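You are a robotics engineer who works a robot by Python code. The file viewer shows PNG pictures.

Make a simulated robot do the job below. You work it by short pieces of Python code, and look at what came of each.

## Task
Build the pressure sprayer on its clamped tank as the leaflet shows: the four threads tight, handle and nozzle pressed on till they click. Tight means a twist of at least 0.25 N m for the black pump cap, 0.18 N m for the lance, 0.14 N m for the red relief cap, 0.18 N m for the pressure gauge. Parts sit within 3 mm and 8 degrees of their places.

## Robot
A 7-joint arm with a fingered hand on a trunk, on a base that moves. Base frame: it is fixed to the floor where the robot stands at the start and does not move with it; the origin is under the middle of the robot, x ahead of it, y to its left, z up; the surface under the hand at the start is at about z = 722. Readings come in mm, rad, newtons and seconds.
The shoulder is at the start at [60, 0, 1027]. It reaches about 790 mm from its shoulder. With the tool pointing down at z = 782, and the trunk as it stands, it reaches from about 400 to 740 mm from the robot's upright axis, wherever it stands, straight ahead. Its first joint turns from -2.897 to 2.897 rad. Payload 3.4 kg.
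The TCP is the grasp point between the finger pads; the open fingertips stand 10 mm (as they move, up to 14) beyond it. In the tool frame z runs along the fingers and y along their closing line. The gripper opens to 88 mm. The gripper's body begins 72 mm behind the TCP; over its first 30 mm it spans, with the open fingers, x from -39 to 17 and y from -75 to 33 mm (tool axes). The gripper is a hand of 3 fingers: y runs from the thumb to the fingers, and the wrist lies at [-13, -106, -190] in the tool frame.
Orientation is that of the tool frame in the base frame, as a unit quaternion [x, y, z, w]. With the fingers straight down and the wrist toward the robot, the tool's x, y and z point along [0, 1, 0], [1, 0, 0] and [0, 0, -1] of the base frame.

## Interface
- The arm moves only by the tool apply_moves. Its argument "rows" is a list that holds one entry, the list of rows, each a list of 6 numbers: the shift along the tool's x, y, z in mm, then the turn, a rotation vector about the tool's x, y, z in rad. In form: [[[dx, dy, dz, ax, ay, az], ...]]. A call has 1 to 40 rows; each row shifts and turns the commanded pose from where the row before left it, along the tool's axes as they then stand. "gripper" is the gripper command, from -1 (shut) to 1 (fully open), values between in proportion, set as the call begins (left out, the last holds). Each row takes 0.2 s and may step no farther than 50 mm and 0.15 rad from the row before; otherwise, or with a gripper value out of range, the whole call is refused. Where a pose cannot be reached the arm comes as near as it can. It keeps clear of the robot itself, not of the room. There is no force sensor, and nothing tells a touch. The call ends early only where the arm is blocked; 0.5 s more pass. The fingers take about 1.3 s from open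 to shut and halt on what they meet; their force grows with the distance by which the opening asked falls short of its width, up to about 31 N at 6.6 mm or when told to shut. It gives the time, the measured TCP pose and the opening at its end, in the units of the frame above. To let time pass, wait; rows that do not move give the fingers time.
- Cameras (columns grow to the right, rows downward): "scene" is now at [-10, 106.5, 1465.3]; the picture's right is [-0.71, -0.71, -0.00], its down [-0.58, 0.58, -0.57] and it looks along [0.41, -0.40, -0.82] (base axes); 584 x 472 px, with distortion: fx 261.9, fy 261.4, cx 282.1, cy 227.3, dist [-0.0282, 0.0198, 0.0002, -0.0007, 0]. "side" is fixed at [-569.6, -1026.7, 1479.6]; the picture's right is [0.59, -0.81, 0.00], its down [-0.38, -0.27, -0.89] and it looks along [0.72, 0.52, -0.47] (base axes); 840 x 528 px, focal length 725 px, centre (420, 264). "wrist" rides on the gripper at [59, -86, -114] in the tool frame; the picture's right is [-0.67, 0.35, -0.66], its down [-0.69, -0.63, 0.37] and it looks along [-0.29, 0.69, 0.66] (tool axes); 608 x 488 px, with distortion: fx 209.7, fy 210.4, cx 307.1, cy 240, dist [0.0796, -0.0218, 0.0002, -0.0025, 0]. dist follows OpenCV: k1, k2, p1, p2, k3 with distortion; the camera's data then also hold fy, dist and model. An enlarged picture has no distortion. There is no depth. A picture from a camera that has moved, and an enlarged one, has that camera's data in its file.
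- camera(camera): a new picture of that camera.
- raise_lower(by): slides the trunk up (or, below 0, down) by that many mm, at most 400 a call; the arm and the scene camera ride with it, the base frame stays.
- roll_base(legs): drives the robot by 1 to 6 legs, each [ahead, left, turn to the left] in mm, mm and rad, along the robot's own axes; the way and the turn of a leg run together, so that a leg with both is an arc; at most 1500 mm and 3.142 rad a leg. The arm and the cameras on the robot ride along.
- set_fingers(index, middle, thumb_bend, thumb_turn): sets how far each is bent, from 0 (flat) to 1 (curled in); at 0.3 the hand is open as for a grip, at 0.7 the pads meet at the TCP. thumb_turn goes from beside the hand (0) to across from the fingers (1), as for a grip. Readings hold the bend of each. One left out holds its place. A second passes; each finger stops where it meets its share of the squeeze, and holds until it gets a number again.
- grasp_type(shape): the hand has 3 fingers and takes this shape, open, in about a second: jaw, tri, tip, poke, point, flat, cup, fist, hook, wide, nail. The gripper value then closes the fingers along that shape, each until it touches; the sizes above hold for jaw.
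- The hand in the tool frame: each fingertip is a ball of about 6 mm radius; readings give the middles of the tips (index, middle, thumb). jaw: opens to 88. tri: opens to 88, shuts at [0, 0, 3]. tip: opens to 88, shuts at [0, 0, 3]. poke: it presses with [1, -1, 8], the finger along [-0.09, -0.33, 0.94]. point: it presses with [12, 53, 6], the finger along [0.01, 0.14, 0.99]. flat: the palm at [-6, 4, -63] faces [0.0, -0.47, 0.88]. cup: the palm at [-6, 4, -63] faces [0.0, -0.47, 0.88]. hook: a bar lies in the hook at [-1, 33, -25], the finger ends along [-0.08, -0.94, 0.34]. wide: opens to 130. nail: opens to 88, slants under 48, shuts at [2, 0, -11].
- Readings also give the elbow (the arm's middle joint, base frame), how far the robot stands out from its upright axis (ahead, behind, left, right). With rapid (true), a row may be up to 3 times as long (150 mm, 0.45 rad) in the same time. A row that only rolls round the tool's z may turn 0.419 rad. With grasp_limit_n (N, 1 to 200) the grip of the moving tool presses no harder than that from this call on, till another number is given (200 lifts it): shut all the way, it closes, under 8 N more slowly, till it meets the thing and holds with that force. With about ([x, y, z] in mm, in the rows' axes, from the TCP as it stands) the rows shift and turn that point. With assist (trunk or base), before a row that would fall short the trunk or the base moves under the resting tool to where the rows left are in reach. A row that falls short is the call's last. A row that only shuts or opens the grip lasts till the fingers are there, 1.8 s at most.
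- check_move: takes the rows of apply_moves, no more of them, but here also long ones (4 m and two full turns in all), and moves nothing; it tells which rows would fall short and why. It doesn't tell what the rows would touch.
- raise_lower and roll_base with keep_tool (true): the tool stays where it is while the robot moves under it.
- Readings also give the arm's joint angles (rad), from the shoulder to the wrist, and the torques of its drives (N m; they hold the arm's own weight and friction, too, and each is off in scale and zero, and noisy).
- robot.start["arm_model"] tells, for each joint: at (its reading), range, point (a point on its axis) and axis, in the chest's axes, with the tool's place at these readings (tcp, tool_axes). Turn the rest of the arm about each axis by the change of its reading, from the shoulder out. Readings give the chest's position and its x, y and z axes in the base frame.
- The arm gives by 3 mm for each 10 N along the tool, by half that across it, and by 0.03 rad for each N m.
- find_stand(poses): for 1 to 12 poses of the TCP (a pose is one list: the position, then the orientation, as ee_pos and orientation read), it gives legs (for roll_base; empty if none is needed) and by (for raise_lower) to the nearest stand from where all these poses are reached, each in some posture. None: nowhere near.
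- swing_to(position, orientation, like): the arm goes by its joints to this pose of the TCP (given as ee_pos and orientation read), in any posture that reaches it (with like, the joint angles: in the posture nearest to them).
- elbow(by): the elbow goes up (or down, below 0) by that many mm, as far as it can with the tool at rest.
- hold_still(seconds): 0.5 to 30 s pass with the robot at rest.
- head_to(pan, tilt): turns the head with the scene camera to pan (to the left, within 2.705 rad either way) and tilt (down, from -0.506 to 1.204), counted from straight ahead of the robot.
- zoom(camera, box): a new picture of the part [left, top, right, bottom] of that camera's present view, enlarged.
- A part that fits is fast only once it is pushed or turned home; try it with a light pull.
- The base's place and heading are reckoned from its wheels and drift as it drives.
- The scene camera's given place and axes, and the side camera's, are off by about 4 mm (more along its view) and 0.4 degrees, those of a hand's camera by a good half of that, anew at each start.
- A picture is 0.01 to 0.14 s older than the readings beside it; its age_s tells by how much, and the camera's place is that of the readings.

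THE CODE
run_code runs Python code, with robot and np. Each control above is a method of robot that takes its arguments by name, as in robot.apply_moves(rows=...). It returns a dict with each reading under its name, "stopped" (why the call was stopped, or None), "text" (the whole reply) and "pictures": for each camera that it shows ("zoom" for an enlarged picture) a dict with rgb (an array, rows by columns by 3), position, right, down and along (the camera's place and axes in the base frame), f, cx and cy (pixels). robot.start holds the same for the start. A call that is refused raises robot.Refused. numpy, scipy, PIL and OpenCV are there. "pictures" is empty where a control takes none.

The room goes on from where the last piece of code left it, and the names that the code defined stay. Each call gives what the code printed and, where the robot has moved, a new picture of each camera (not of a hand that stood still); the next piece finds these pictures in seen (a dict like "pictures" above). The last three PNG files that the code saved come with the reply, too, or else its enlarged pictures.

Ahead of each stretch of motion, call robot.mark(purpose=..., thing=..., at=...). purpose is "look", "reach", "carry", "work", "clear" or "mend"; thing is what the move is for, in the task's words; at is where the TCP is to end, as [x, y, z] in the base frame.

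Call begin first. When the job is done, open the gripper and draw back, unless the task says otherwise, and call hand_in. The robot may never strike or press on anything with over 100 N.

Request:
begin()

```text
The code runs in /workdir/runs/start0.
time: 0.0
ee_pos: [200.2, -350.1, 1047.7]
orientation: [0.707, 0.707, 0.0, 0.001]
finger_gap: 87.4
shape: jaw
bend: [0.3, 0.3, 0.3, 0.97]
fingertips: [[4.9, 49.1, 2.1], [-9.4, 49.6, 3.1], [0.0, -50.4, 1.1]]
joint angles: [-0.415, -0.452, -1.602, 1.747, 0.169, 1.157, -1.295]
joint torques: [0.1, 4.09, 2.94, -4.39, 0.42, -0.1, 0.07]
elbow: [-34.0, -75.1, 1260.8]
trunk travel left (down, up): [-500.0, 90.0]
robot x, y, heading: [1.0, -1.5, -0.002]
stands out: [264.0, 245.0, 237.0, 407.0]
chest position: [-1.3, 0.7, 1027.9]
chest axes: [[1.0, 0.0, 0.001], [0.0, 1.0, 0.0], [-0.001, 0.0, 1.0]]
head pan, tilt: [-0.784, 0.962]
at 0 s; pictures: scene, wrist, side
```

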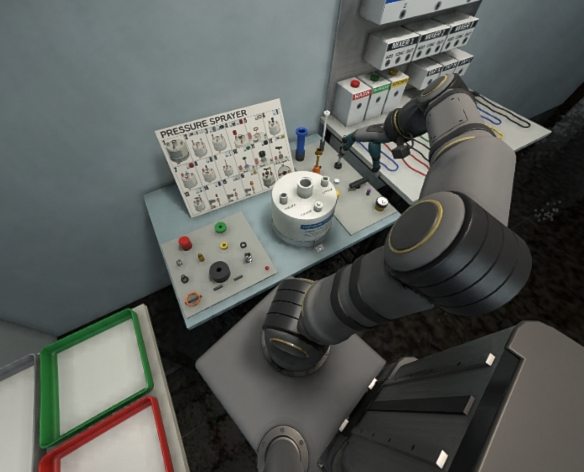

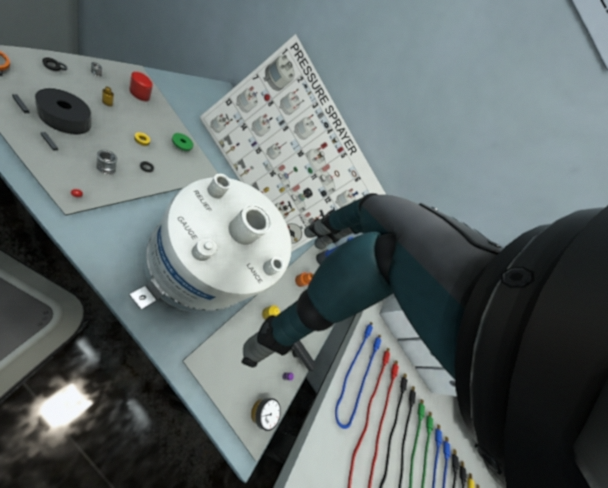

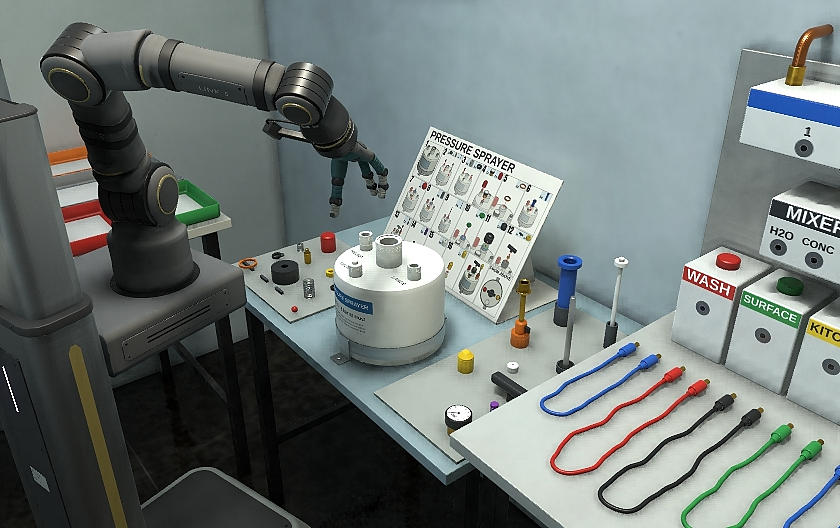

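```python
import json
from PIL import Image
print(robot.start.keys())
for k,v in robot.start.items():
    if k not in('pictures','text'): print(k,v)
for k,p in robot.start['pictures'].items():
    print(k,{a:(b if a!='rgb' else b.shape) for a,b in p.items()})
r=robot.zoom(camera='scene',box=[150,90,300,220])
print(r['text'])
print({a:(b if a!='rgb' else b.shape) for a,b in r['pictures']['zoom'].items()})
r=robot.zoom(camera='side',box=[380,115,570,330])
r=robot.zoom(camera='wrist',box=[195,25,390,250])
```

```text
dict_keys(['stopped', 'text', 'time', 'ee_pos', 'orientation', 'finger_gap', 'shape', 'bend', 'fingertips', 'joint angles', 'joint torques', 'elbow', 'trunk travel left (down, up)', 'robot x, y, heading', 'stands out', 'chest position', 'chest axes', 'head pan, tilt', 'pictures', 'arm_model'])
stopped None
time 0.0
ee_pos [200.2, -350.1, 1047.7]
orientation [0.707, 0.707, 0.0, 0.001]
finger_gap 87.4
shape jaw
bend [0.3, 0.3, 0.3, 0.97]
fingertips [[4.9, 49.1, 2.1], [-9.4, 49.6, 3.1], [0.0, -50.4, 1.1]]
joint angles [-0.415, -0.452, -1.602, 1.747, 0.169, 1.157, -1.295]
joint torques [0.1, 4.09, 2.94, -4.39, 0.42, -0.1, 0.07]
elbow [-34.0, -75.1, 1260.8]
trunk travel left (down, up) [-500.0, 90.0]
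robot x, y, heading [1.0, -1.5, -0.002]
stands out [264.0, 245.0, 237.0, 407.0]
chest position [-1.3, 0.7, 1027.9]
chest axes [[1.0, 0.0, 0.001], [0.0, 1.0, 0.0], [-0.001, 0.0, 1.0]]
head pan, tilt [-0.784, 0.962]
arm_model {'at': [-0.41486, -0.45256, -1.60151, 1.74673, 0.16877, 1.15628, -1.29434], 'range': [[-2.86234, 2.86234], [-1.46608, 2.05949], [-2.56563, 2.56563], [0.03491, 2.56563], [-2.86234, 2.86234], [-2.00713, 2.00713], [-3.00197, 3.00197]], 'point': [[60.9, 0.0, -153.2], [61.0, 0.0, 0.3], [29.8, -13.7, 70.6], [-30.0, -77.5, 234.1], [2.7, -176.6, 247.4], [96.0, -362.6, 211.3], [138.1, -362.7, 155.3]], 'axis': [[-0.001, 0.0, -1.0], [-0.403, 0.9152, 0.0004], [-0.3992, -0.1762, 0.8998], [0.8355, 0.3342, 0.4361], [0.4416, -0.8808, -0.171], [0.7687, 0.2731, 0.5783], [0.6013, -0.0007, -0.799]], 'slides': [False, False, False, False, False, False, False], 'tcp': [201.8, -350.1, 21.4], 'tool_axes': [[0.0002, 1.0, -0.0007], [1.0, -0.0002, -0.0006], [-0.0006, -0.0007, -1.0]]}
scene {'position': array([ -10. ,  106.5, 1465.3]), 'right': array([-7.060e-01, -7.082e-01, -7.000e-04]), 'down': array([-0.58  ,  0.5788, -0.5733]), 'along': array([ 0.4064, -0.4043, -0.8194]), 'f': 261.9, 'cx': 282.1, 'cy': 227.3, 'fy': 261.4, 'dist': array([-0.0282,  0.0198,  0.0002, -0.0007,  0.    ]), 'model': 'radial', 'age_s': 0.041, 'rgb': (472, 584, 3)}
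wrist {'position': array([ 115.1, -291.6, 1161. ]), 'right': array([ 0.3469, -0.6692,  0.6572]), 'down': array([-0.6304, -0.6851, -0.3649]), 'along': array([ 0.6944, -0.2877, -0.6596]), 'f': 209.7, 'cx': 307.1, 'cy': 240.0, 'fy': 210.4, 'dist': array([ 0.0796, -0.0218,  0.0002, -0.0025,  0.    ]), 'model': 'radial', 'age_s': 0.028, 'rgb': (488, 608, 3)}
side {'position': array([ -569.6, -1026.7,  1479.6]), 'right': array([ 0.5889, -0.8082,  0.    ]), 'down': array([-0.3762, -0.2741, -0.8851]), 'along': array([ 0.7153,  0.5212, -0.4655]), 'f': 725.3, 'cx': 420.0, 'cy': 264.0, 'age_s': 0.086, 'rgb': (528, 840, 3)}
3.61 times; it has an f, cx and cy of its own
{'position': array([ -10. ,  106.5, 1465.3]), 'right': array([-7.060e-01, -7.082e-01, -7.000e-04]), 'down': array([-0.58  ,  0.5788, -0.5733]), 'along': array([ 0.4064, -0.4043, -0.8194]), 'f': 945.8, 'cx': 499.8, 'cy': 501.4, 'age_s': 0.041, 'rgb': (475, 584, 3)}
at 0 s; pictures: 002_zoom.png, 003_zoom.png, 004_zoom.png
```

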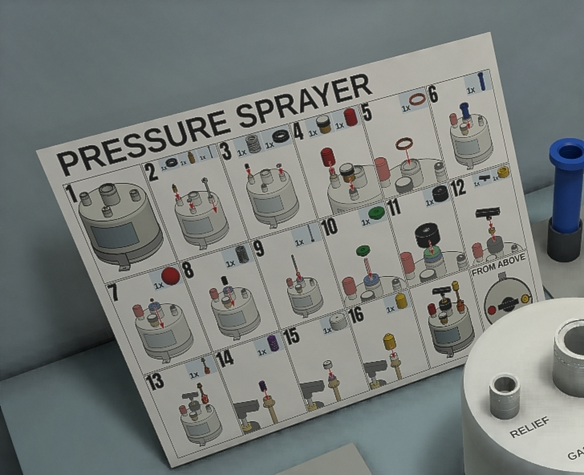

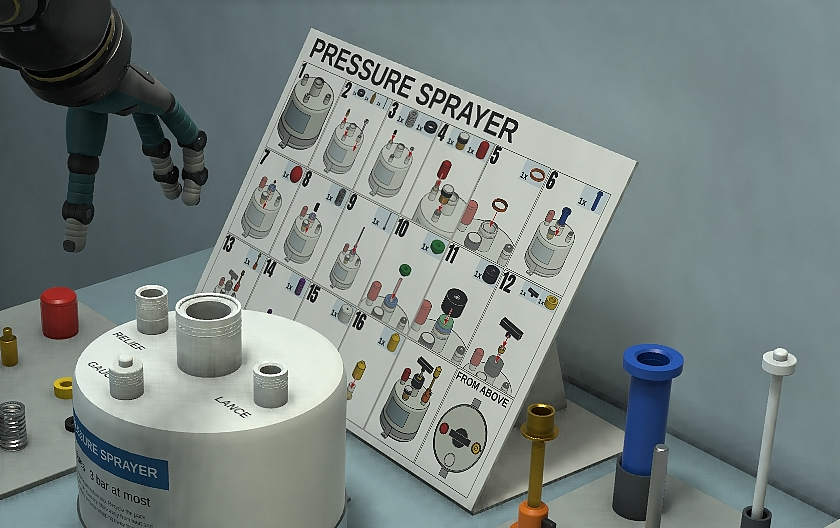

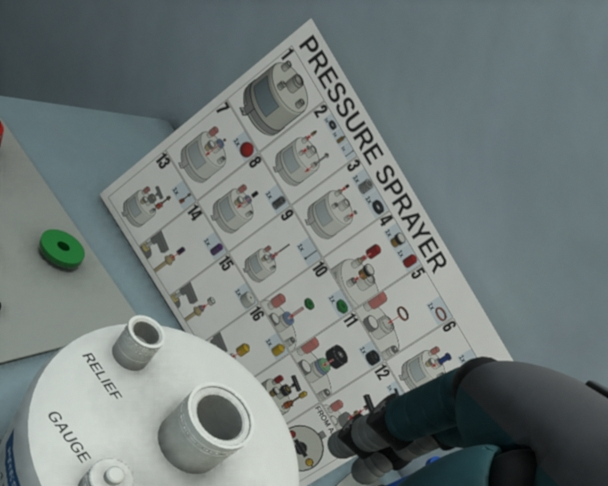

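```python
import cv2
def Z(cam,box,name=None,scale=1.0):
    r=robot.zoom(camera=cam,box=box)
    p=r['pictures']['zoom']
    if name:
        im=Image.fromarray(p['rgb'])
        if scale!=1: im=im.resize((int(im.width*scale),int(im.height*scale)),Image.LANCZOS)
        im.save(name)
    return p
a=Z('scene',[155,115,235,180],'a.png',2)
b=Z('scene',[215,100,295,165],'b.png',2)
c=Z('scene',[175,155,255,220],'c.png',2)
print(a['f'])
```

```text
1885.5
at 0 s; pictures: a.png, b.png, c.png
```

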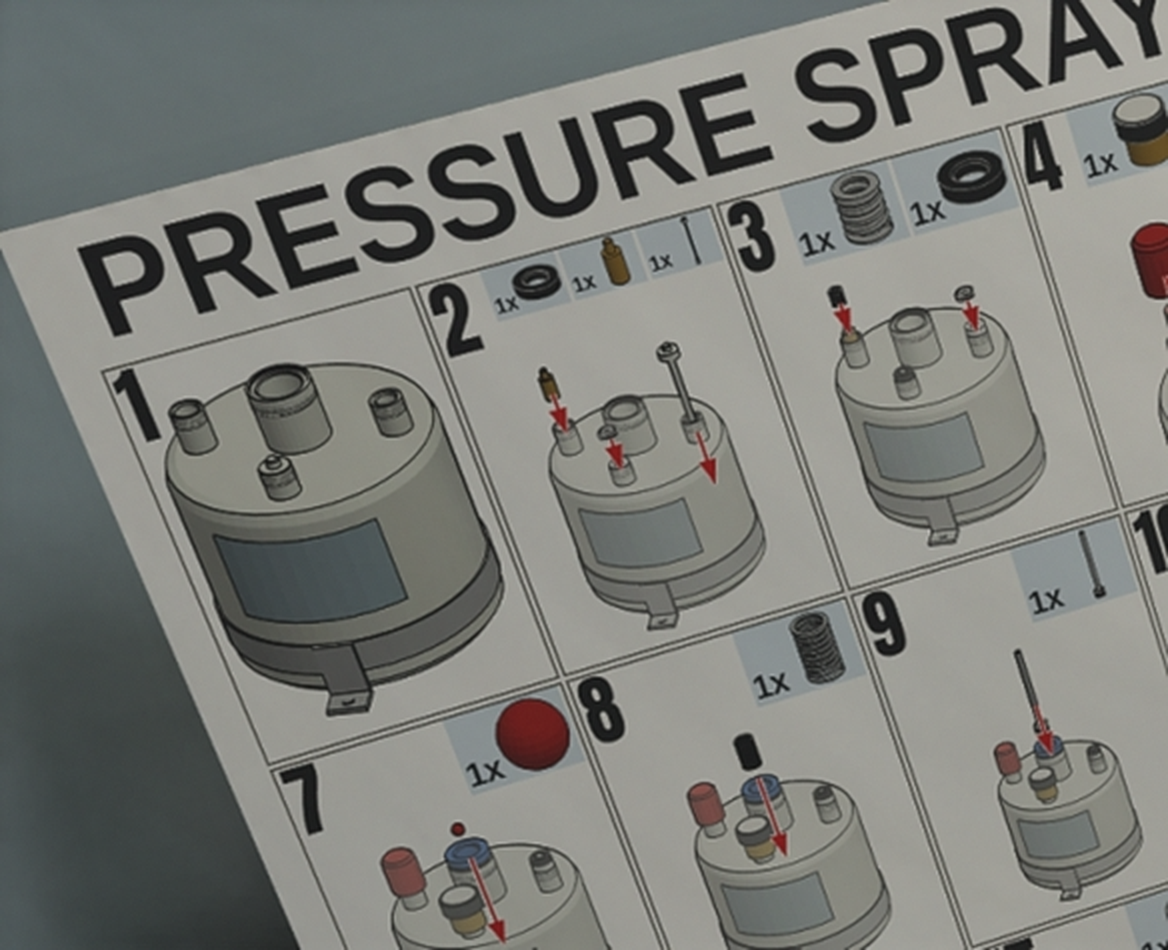

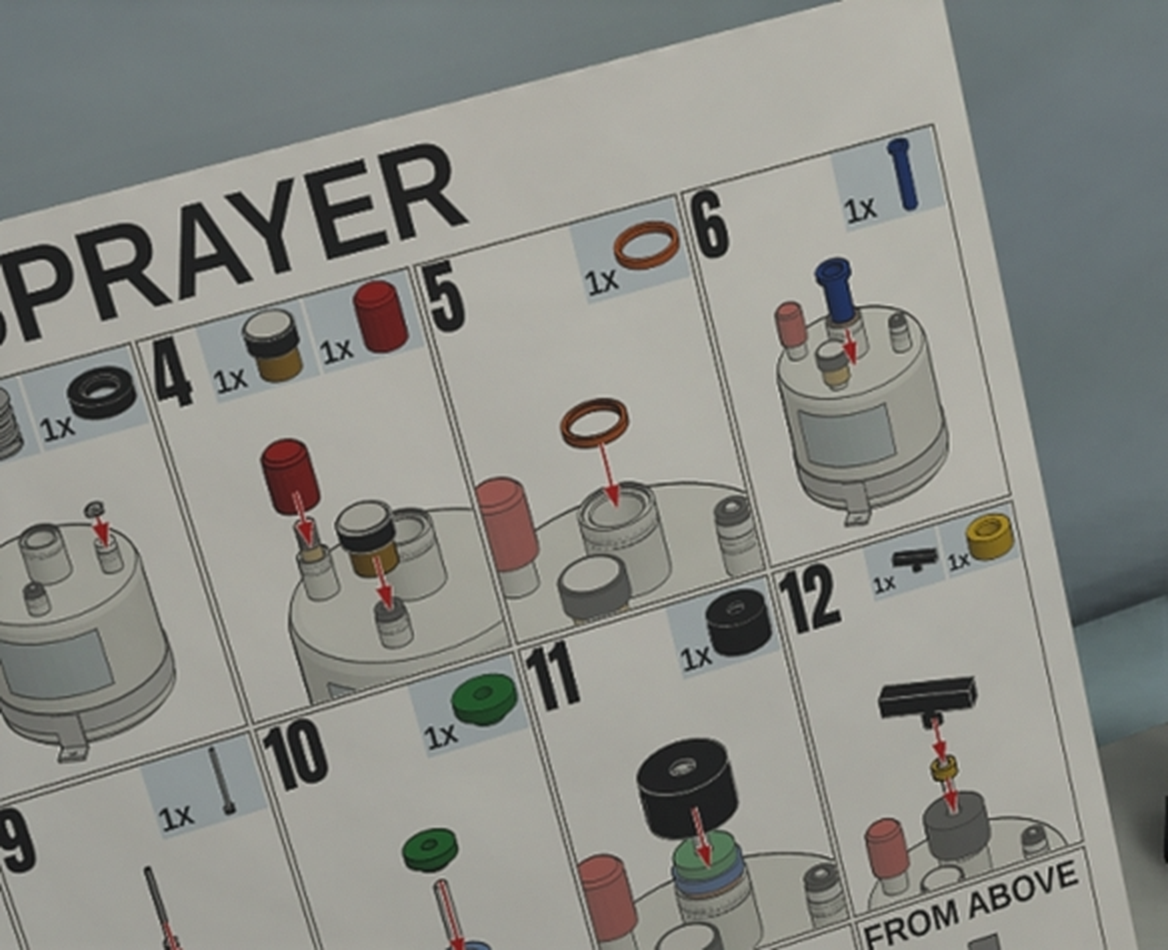

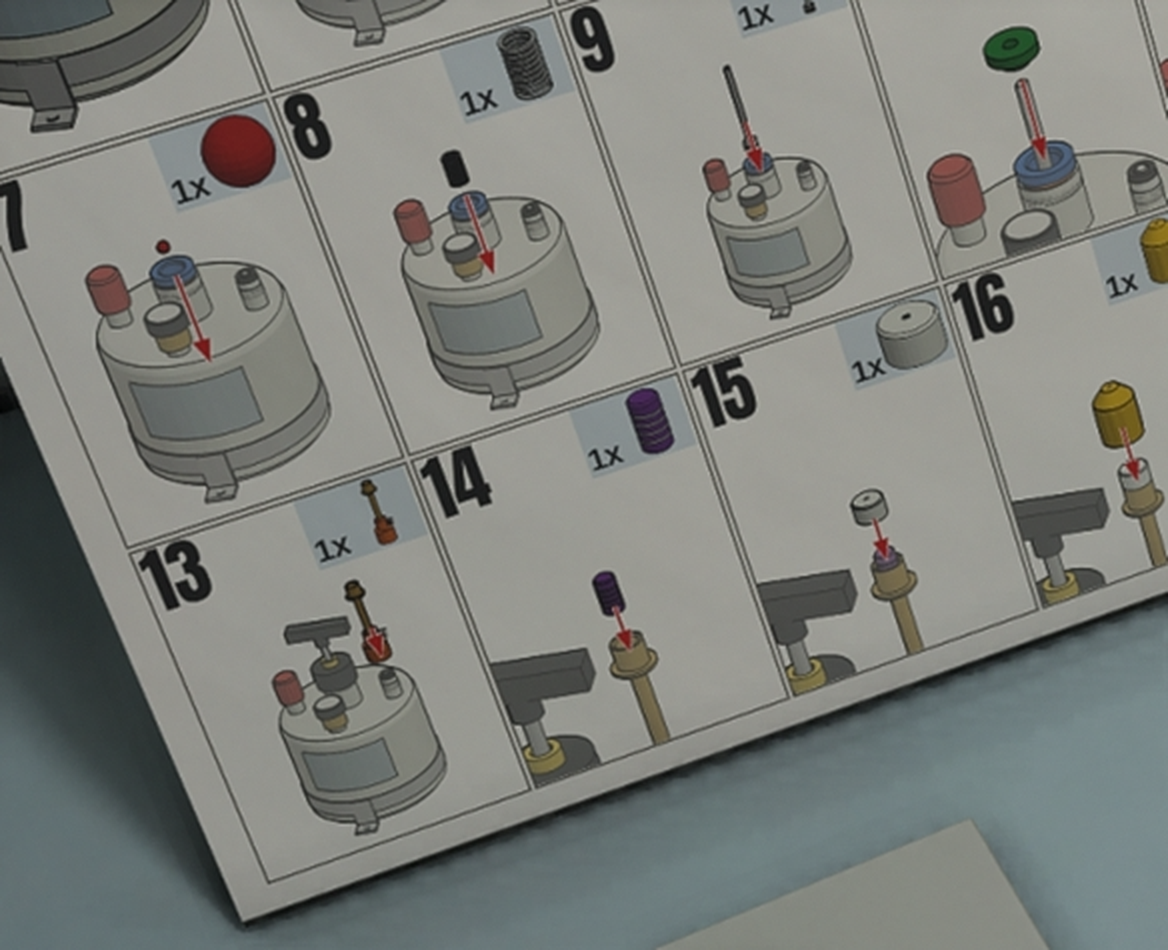

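```python
a=Z('side',[410,135,510,205],'a.png',1.7)
b=Z('side',[470,160,570,240],'b.png',1.7)
c=Z('side',[435,220,545,325],'c.png',1.7)
print(a['f'],b['f'],c['f'])
```

```text
5471.1 4787.2 3647.4
at 0 s; pictures: a.png, b.png, c.png
```

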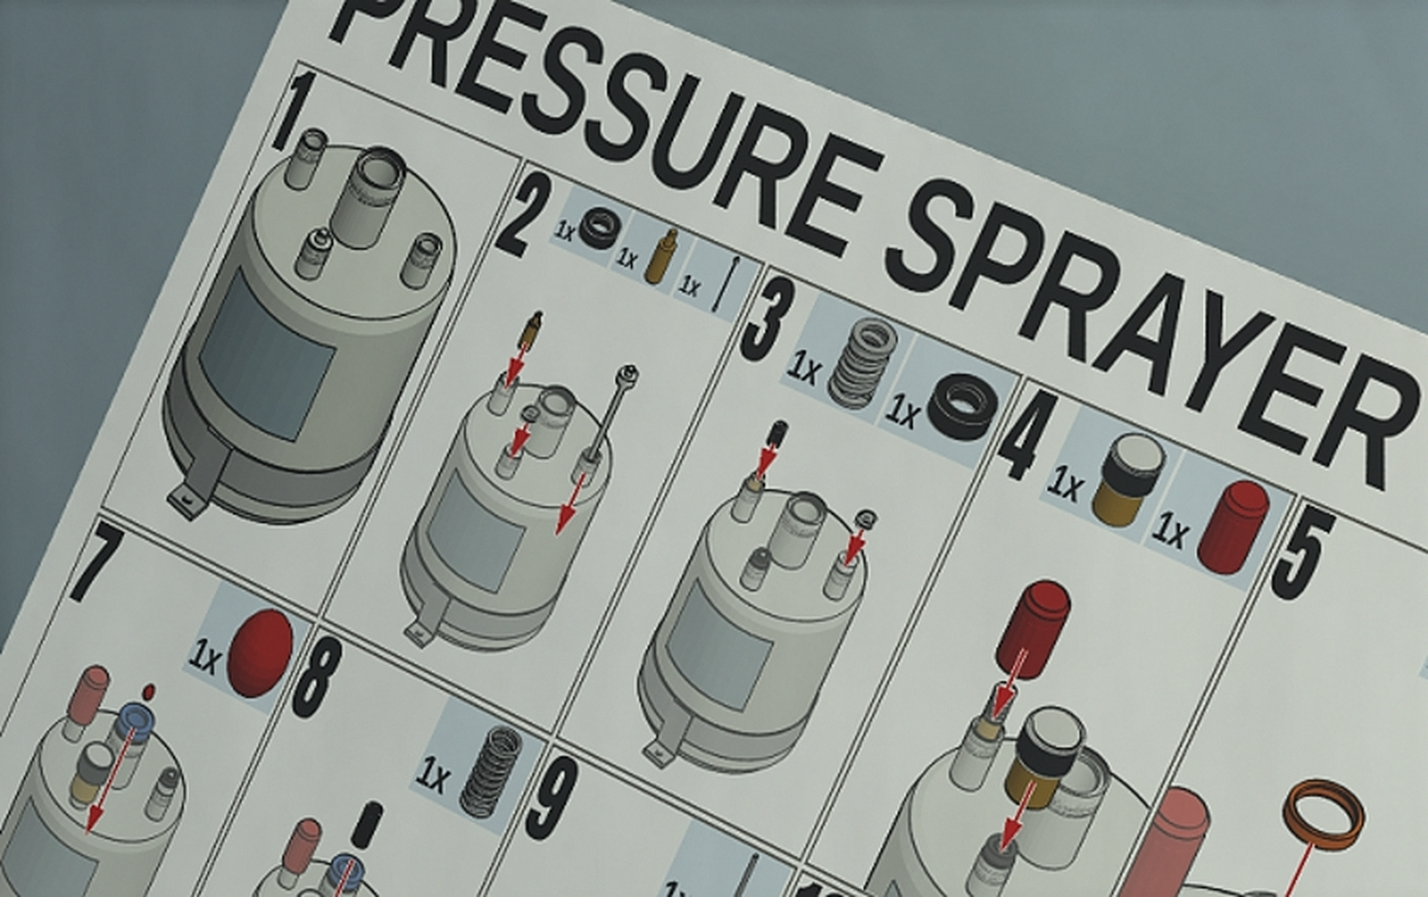

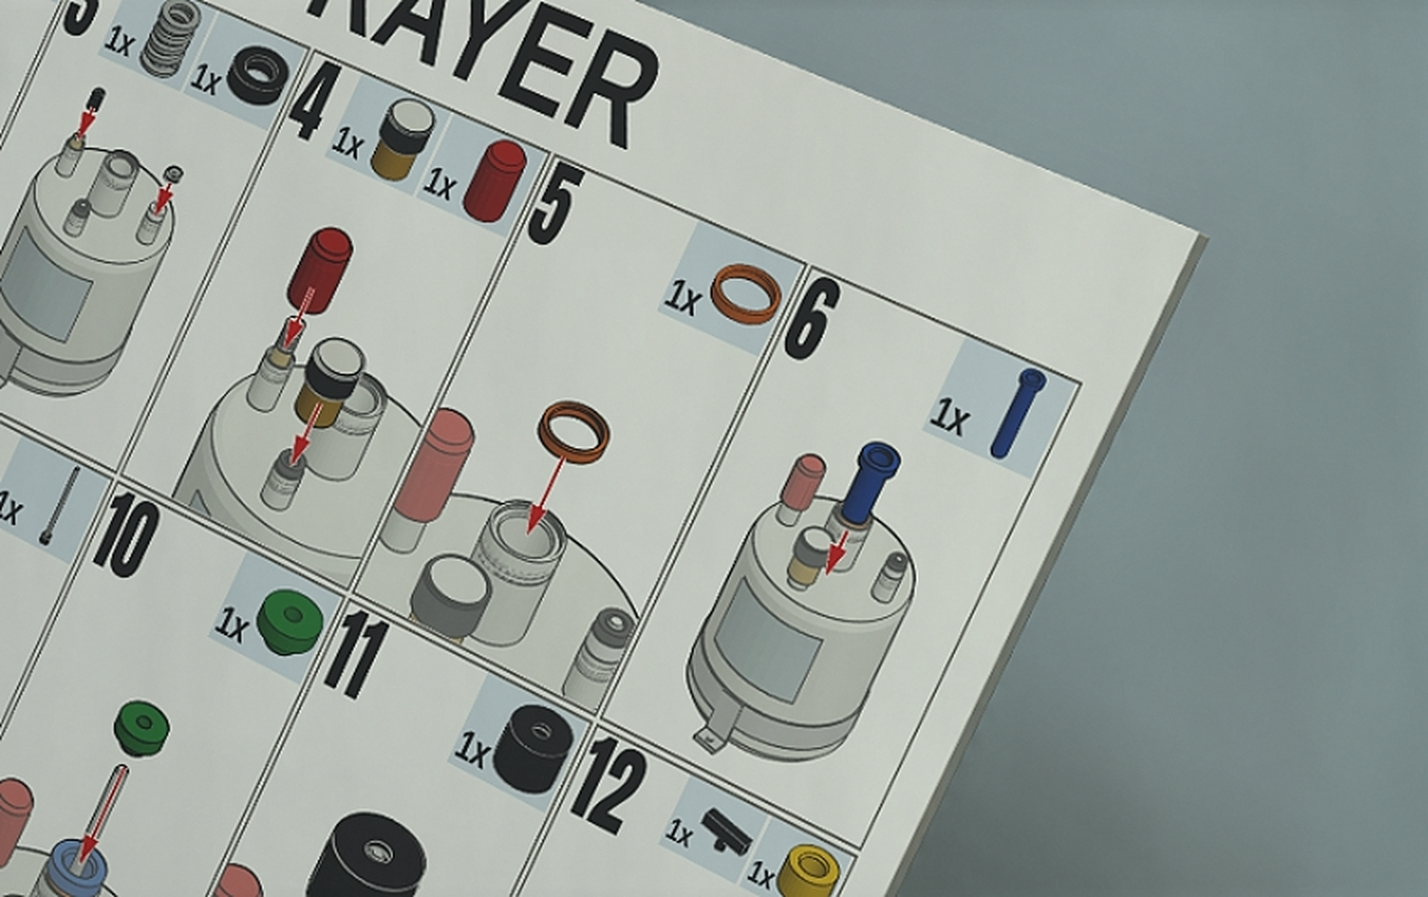

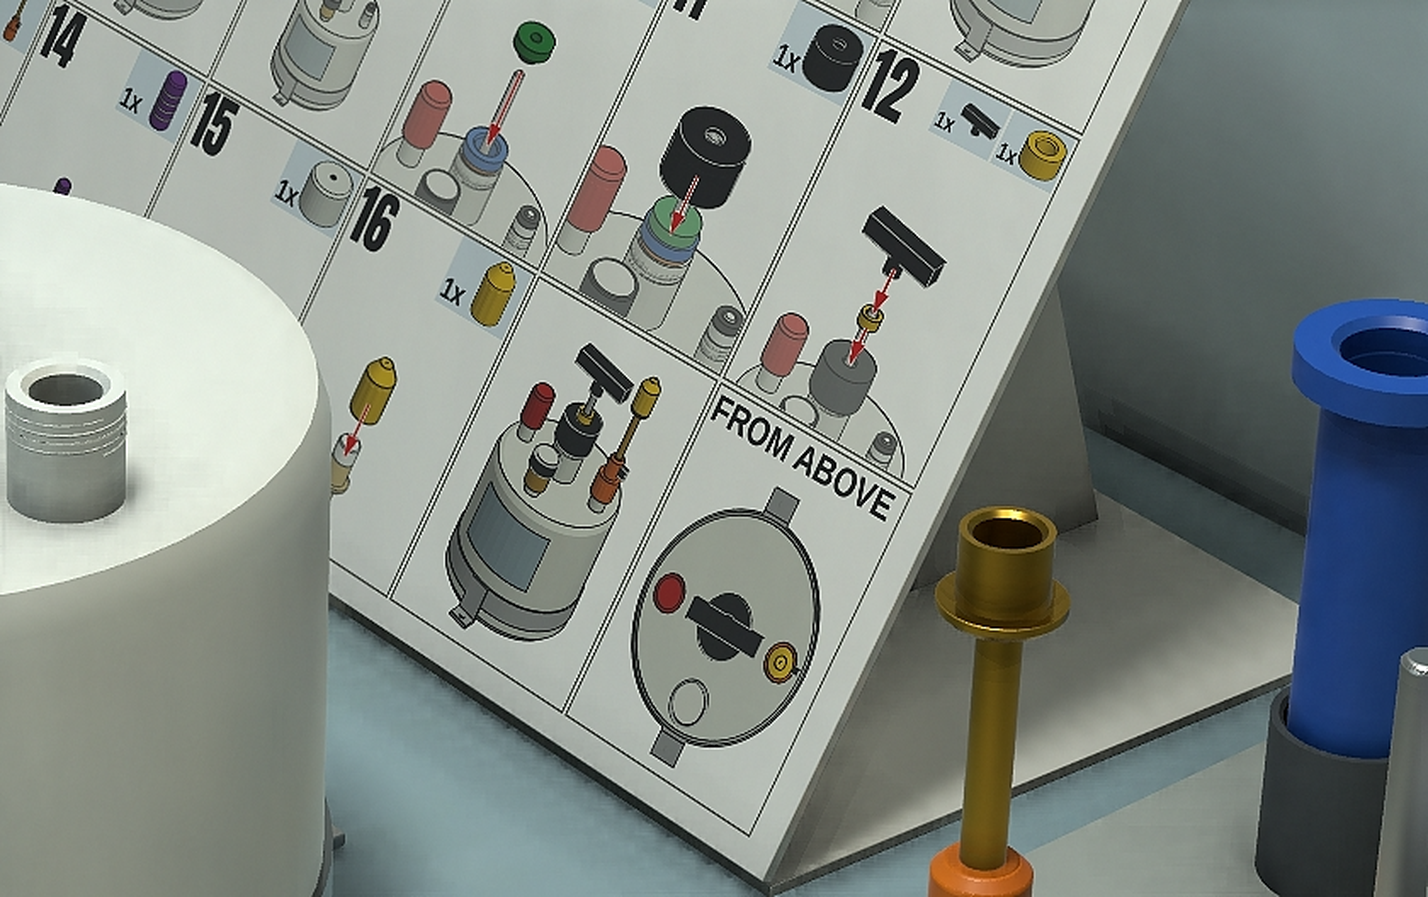

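```python
a=Z('scene',[160,205,280,320],'a.png',2)
b=Z('side',[232,222,352,322],'b.png',1.7)
c=Z('wrist',[0,45,215,220],'c.png',2)
```

```text
at 0 s; pictures: a.png, b.png, c.png
```

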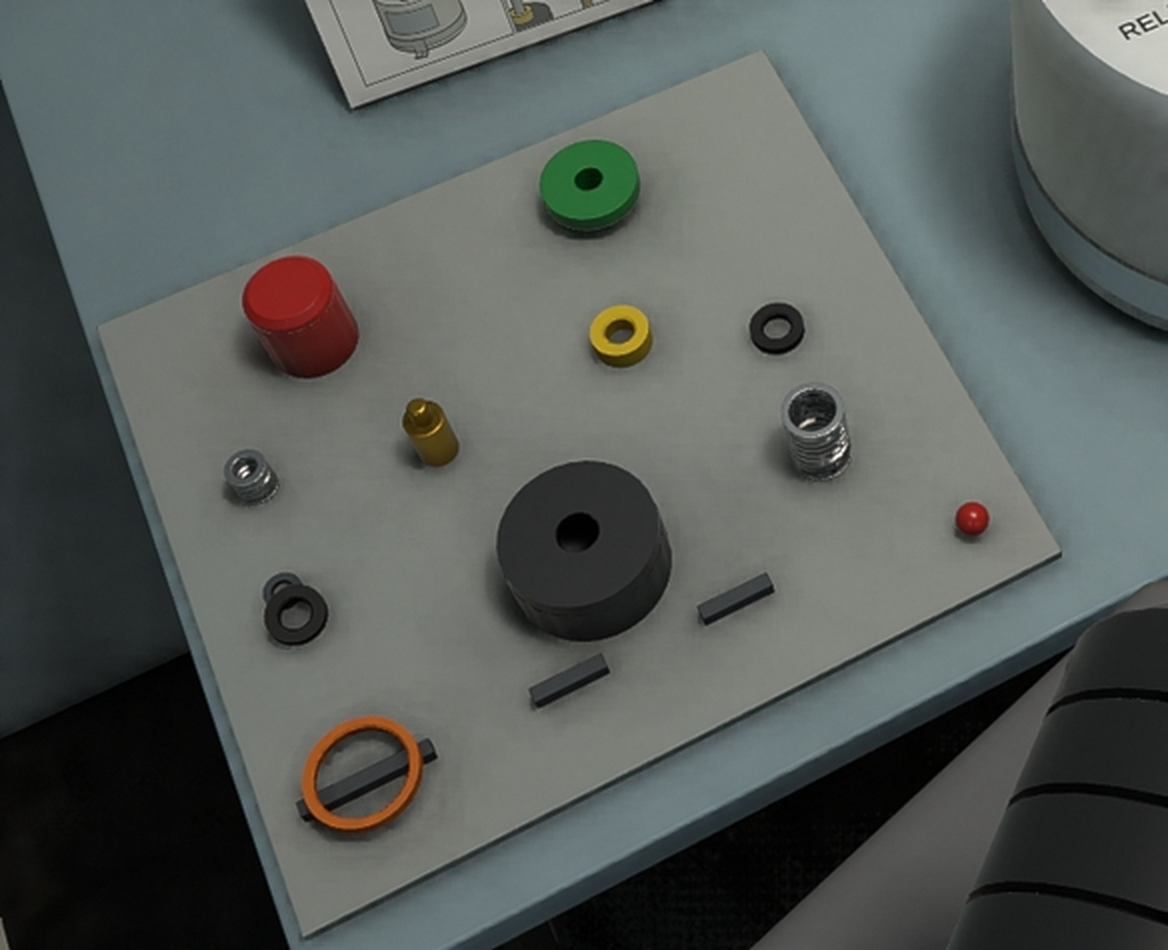

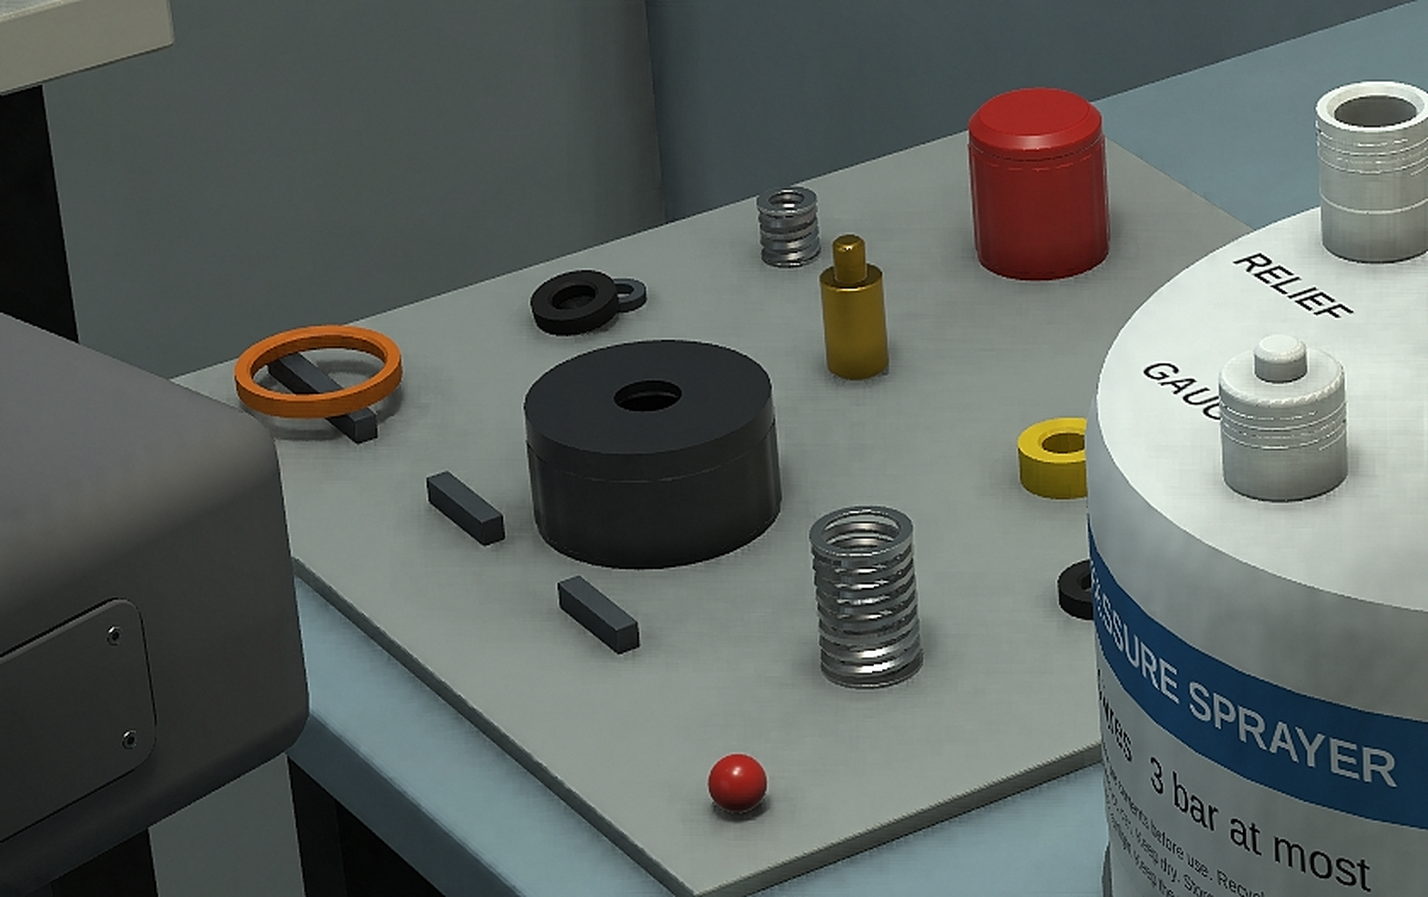

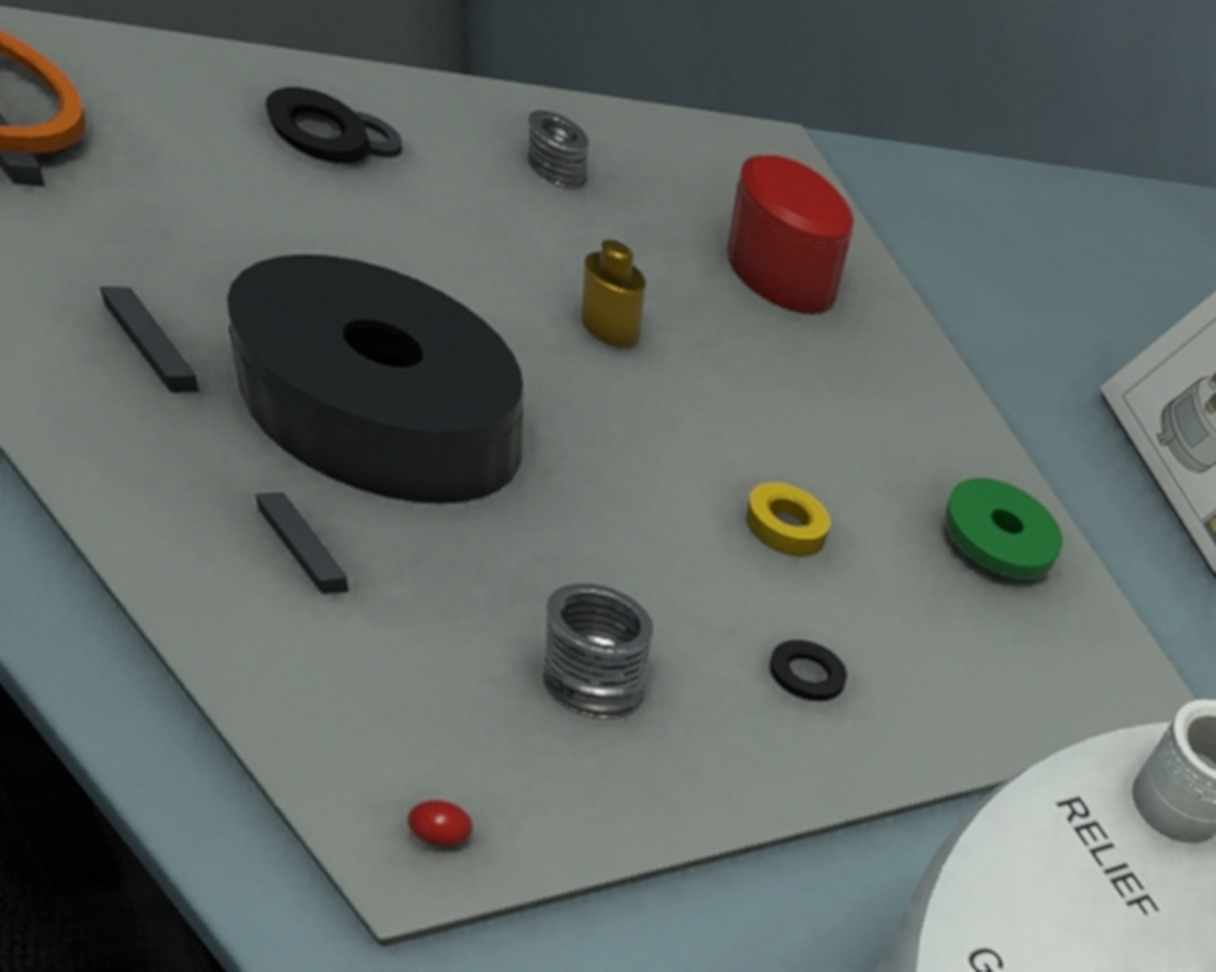

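```python
a=Z('scene',[285,105,405,240],'a.png',2)
b=Z('side',[425,245,645,450],'b.png',1.7)
c=Z('wrist',[190,240,350,450],'c.png',2)
```

```text
at 0 s; pictures: a.png, b.png, c.png
```

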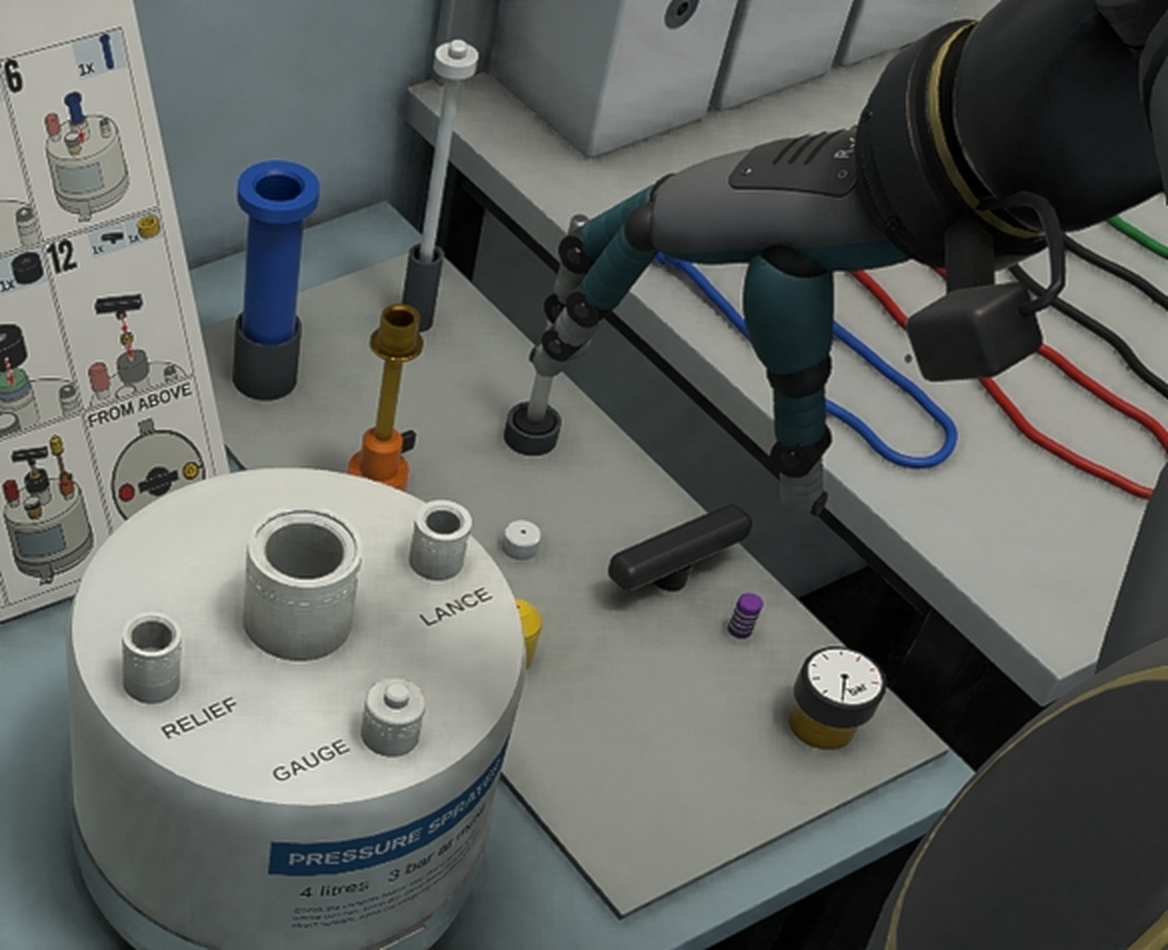

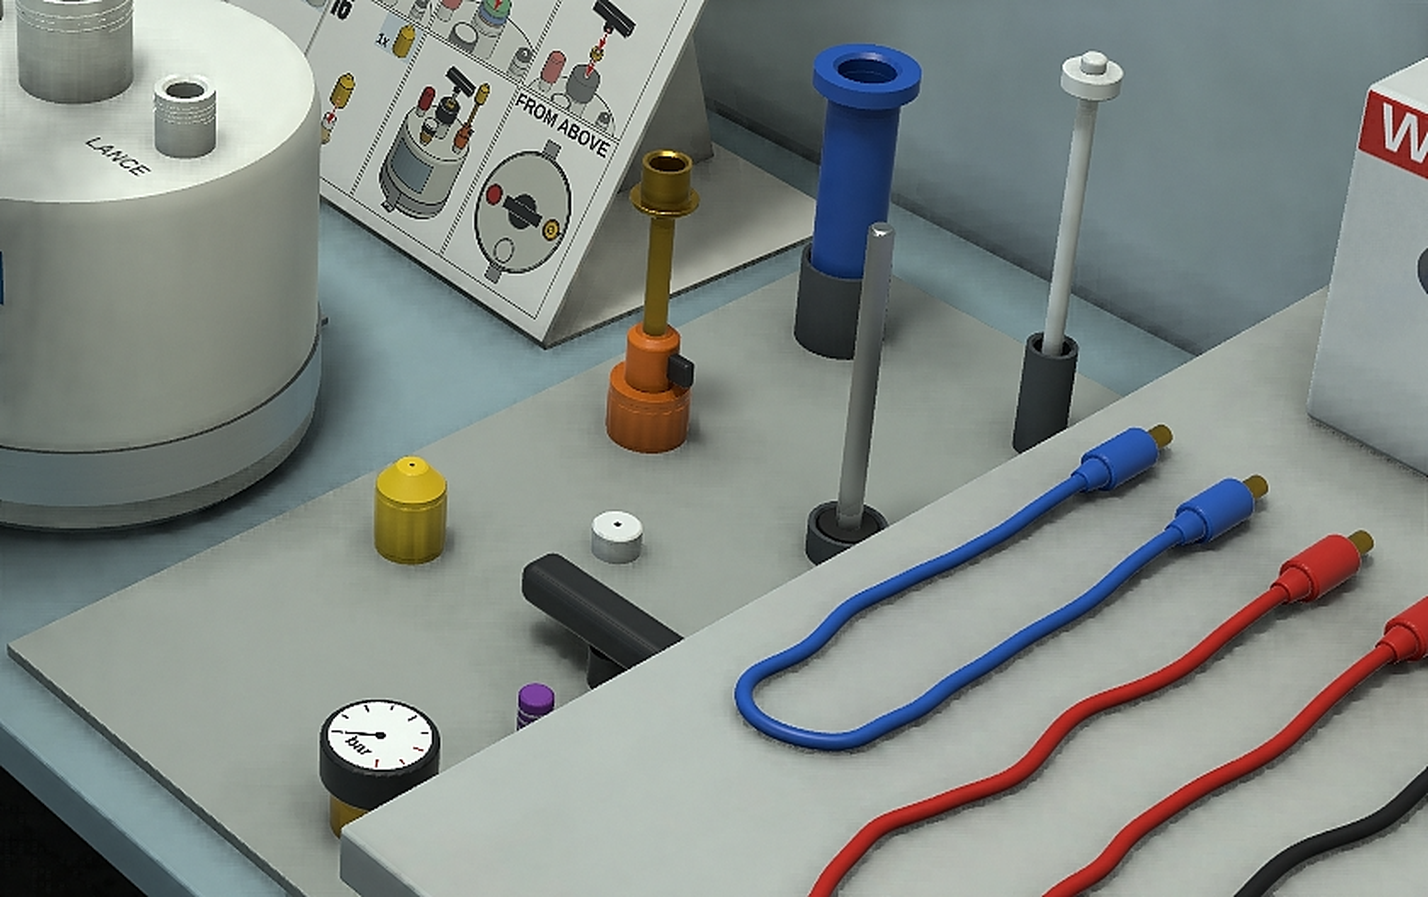

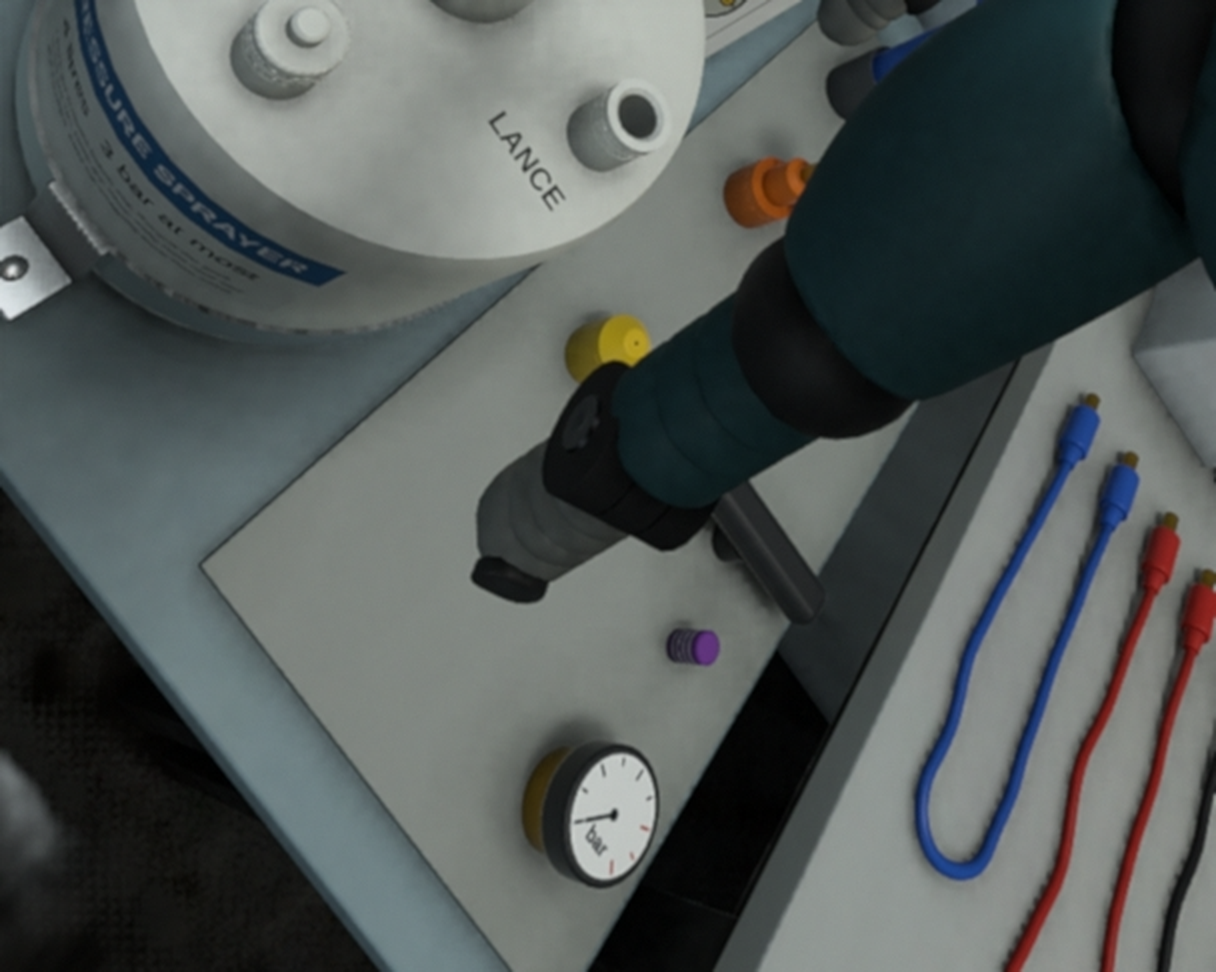

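```python
from scipy.spatial.transform import Rotation as Rot
from scipy.optimize import least_squares
np.set_printoptions(precision=2,suppress=True,linewidth=160)
def camR(p):
    M=np.array([p['right'],p['down'],p['along']],float)
    U,_,Vt=np.linalg.svd(M); return U@Vt
def proj(p,X):
    X=np.atleast_2d(np.array(X,float)); c=(X-p['position'])@camR(p).T
    x=c[:,0]/c[:,2]; y=c[:,1]/c[:,2]
    if 'dist' in p and p['dist'] is not None:
        k1,k2,p1,p2,k3=p['dist']; r2=x*x+y*y; g=1+k1*r2+k2*r2**2+k3*r2**3
        x,y=x*g+2*p1*x*y+p2*(r2+2*x*x), y*g+p1*(r2+2*y*y)+2*p2*x*y
    return np.c_[p['f']*x+p['cx'],p.get('fy',p['f'])*y+p['cy']]
def ray(p,uv):
    x=(uv[0]-p['cx'])/p['f']; y=(uv[1]-p['cy'])/p.get('fy',p['f'])
    if 'dist' in p and p['dist'] is not None:
        x,y=cv2.undistortPoints(np.array([[[x,y]]],float),np.eye(3),np.array(p['dist']))[0,0]
    d=np.array([x,y,1.])@camR(p); return np.array(p['position'],float),d/np.linalg.norm(d)
def onz(p,uv,z):
    o,d=ray(p,uv); return o+d*(z-o[2])/d[2]
def tri(obs):
    A=np.zeros((3,3));b=np.zeros(3);L=[ray(p,uv) for p,uv in obs]
    for o,d in L:
        M=np.eye(3)-np.outer(d,d);A+=M;b+=M@o
    X=np.linalg.solve(A,b); return X,[np.linalg.norm(np.cross(X-o,d)) for o,d in L]
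S0=robot.start['pictures']
# previous enlargements
scL=Z('scene',[160,205,280,320]); sdL=Z('side',[232,222,352,322]); wrL=Z('wrist',[0,45,215,220])
scR,sdR,wrR=a,b,c
def q(p,u,v,s): return (p,(u/s,v/s))
pts={
'ball':[q(scL,972,518,2),q(sdL,737,782,1.7),q(wrL,440,823,2)],
'cap_top':[q(scL,577,531,2),q(sdL,648,395,1.7),q(wrL,383,343,2)],
'matL_corner':[q(scL,1061,553,2),q(sdL,697,893,1.7),q(wrL,383,938,2)],
'poppet_top':[q(scL,418,405,2),q(sdL,848,240,1.7),q(wrL,616,249,2)],
'spS_top':[q(scL,245,468,2),q(sdL,787,199,1.7),q(wrL,558,130,2)],
'spL_top':[q(scL,813,410,2),q(sdL,861,530,1.7),q(wrL,599,617,2)],
'red_top':[q(scL,288,288,2),q(sdL,1035,112,1.7),q(wrL,796,193,2)],
'yring_top':[q(scL,620,330,2),q(sdL,1067,440,1.7),q(wrL,789,511,2)],
'gaskA':[q(scL,296,611,2),q(sdL,574,295,1.7),q(wrL,317,121,2)],
'gaskB':[q(scL,776,325,2),q(wrL,808,666,2)],
'green':[q(scL,588,179,2),q(wrL,1007,521,2)],
'oring':[q(scL,361,770,2),q(sdL,319,364,1.7)],
'lanceport':[q(scR,443,520,2),q(sdR,185,88,1.7),q(wrR,638,117,2)],
'gaugepin':[q(scR,396,690,2),q(sdL,1281,347,1.7),q(wrR,311,22,2)],
'reliefport':[q(scR,151,634,2),q(sdL,1377,105,1.7)],
'gauge':[q(scR,845,677,2),q(sdR,380,735,1.7),q(wrR,613,815,2)],
'filter':[q(scR,749,601,2),q(sdR,536,695,1.7),q(wrR,707,648,2)],
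'disc':[q(scR,523,532,2),q(sdR,618,524,1.7)],
'nozzle':[q(sdR,412,465,1.7),q(wrR,636,343,2)],
'lance_top':[q(scR,401,317,2),q(sdR,668,161,1.7)],
'barrel':[q(scR,279,185,2),q(sdR,868,68,1.7)],
'dip':[q(scR,458,46,2),q(sdR,1094,58,1.7)],
'rod':[q(scR,579,220,2),q(sdR,881,229,1.7)],
'matR_corner':[q(scR,621,915,2),q(sdR,8,647,1.7),q(wrR,202,566,2)],
}
for k,o in pts.items():
    X,e=tri(o); print(k,X,np.array(e))
print('matL',[onz(scL,(u/2,v/2),724) for u,v in[(98,327),(763,51),(1061,553),(304,934)]])
print('table',[onz(S0['scene'],uv,722) for uv in[(144,194),(188,326),(402,212),(318,133)]])
```

```text
ball [ 272.63 -110.24  739.58] [2.48 2.35 0.6 ]
cap_top [358.36   0.43 763.76] [3.13 2.59 0.82]
matL_corner [ 242.88 -126.55  731.77] [1.57 1.9  0.79]
poppet_top [437.56  11.78 768.97] [3.54 2.3  1.57]
spS_top [474.08  69.96 748.62] [3.41 2.5  1.59]
spL_top [334.76 -90.21 768.  ] [2.6  2.04 0.72]
red_top [511.5   18.14 772.94] [4.09 1.73 2.72]
yring_top [426.85 -66.92 743.34] [3.12 1.86 1.27]
gaskA [416.79  88.   739.44] [3.71 2.99 1.63]
gaskB [ 387.86 -113.22  741.09] [1.98 1.98]
green [ 489.31 -100.46  750.79] [2.38 2.38]
oring [348.53 105.15 744.43] [3.18 3.18]
lanceport [ 298.91 -381.01  909.26] [3.07 1.   3.18]
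gaugepin [ 249.79 -292.93  912.31] [2.69 1.65 2.56]
reliefport [ 337.54 -245.16  915.46] [1.47 1.47]
gauge [ 165.99 -562.68  768.63] [2.79 0.54 3.06]
filter [ 233.59 -586.19  753.86] [3.02 0.59 2.9 ]
disc [ 354.19 -552.95  745.21] [1.18 1.18]
nozzle [ 311.63 -481.84  766.49] [0.64 0.64]
lance_top [ 433.99 -522.26  862.65] [1.09 1.09]
barrel [ 548.13 -554.36  866.99] [1.7 1.7]
dip [ 518.59 -658.97  915.47] [1.33 1.33]
rod [ 405.18 -626.8   881.25] [1.4 1.4]
matR_corner [ 167.95 -394.49  729.83] [2.56 1.31 2.32]
matL [array([591.9 ,  75.17, 724.  ]), array([ 511.94, -205.87,  724.  ]), array([ 246.8 , -130.26,  724.  ]), array([327.47, 149.79, 724.  ])]
table [array([842.6 ,   3.81, 722.  ]), array([306.29, 157.53, 722.  ]), array([  99.09, -616.67,  722.  ]), array([ 620.88, -757.99,  722.  ])]
at 0 s; pictures: 017_zoom.png, 018_zoom.png, 019_zoom.png
```

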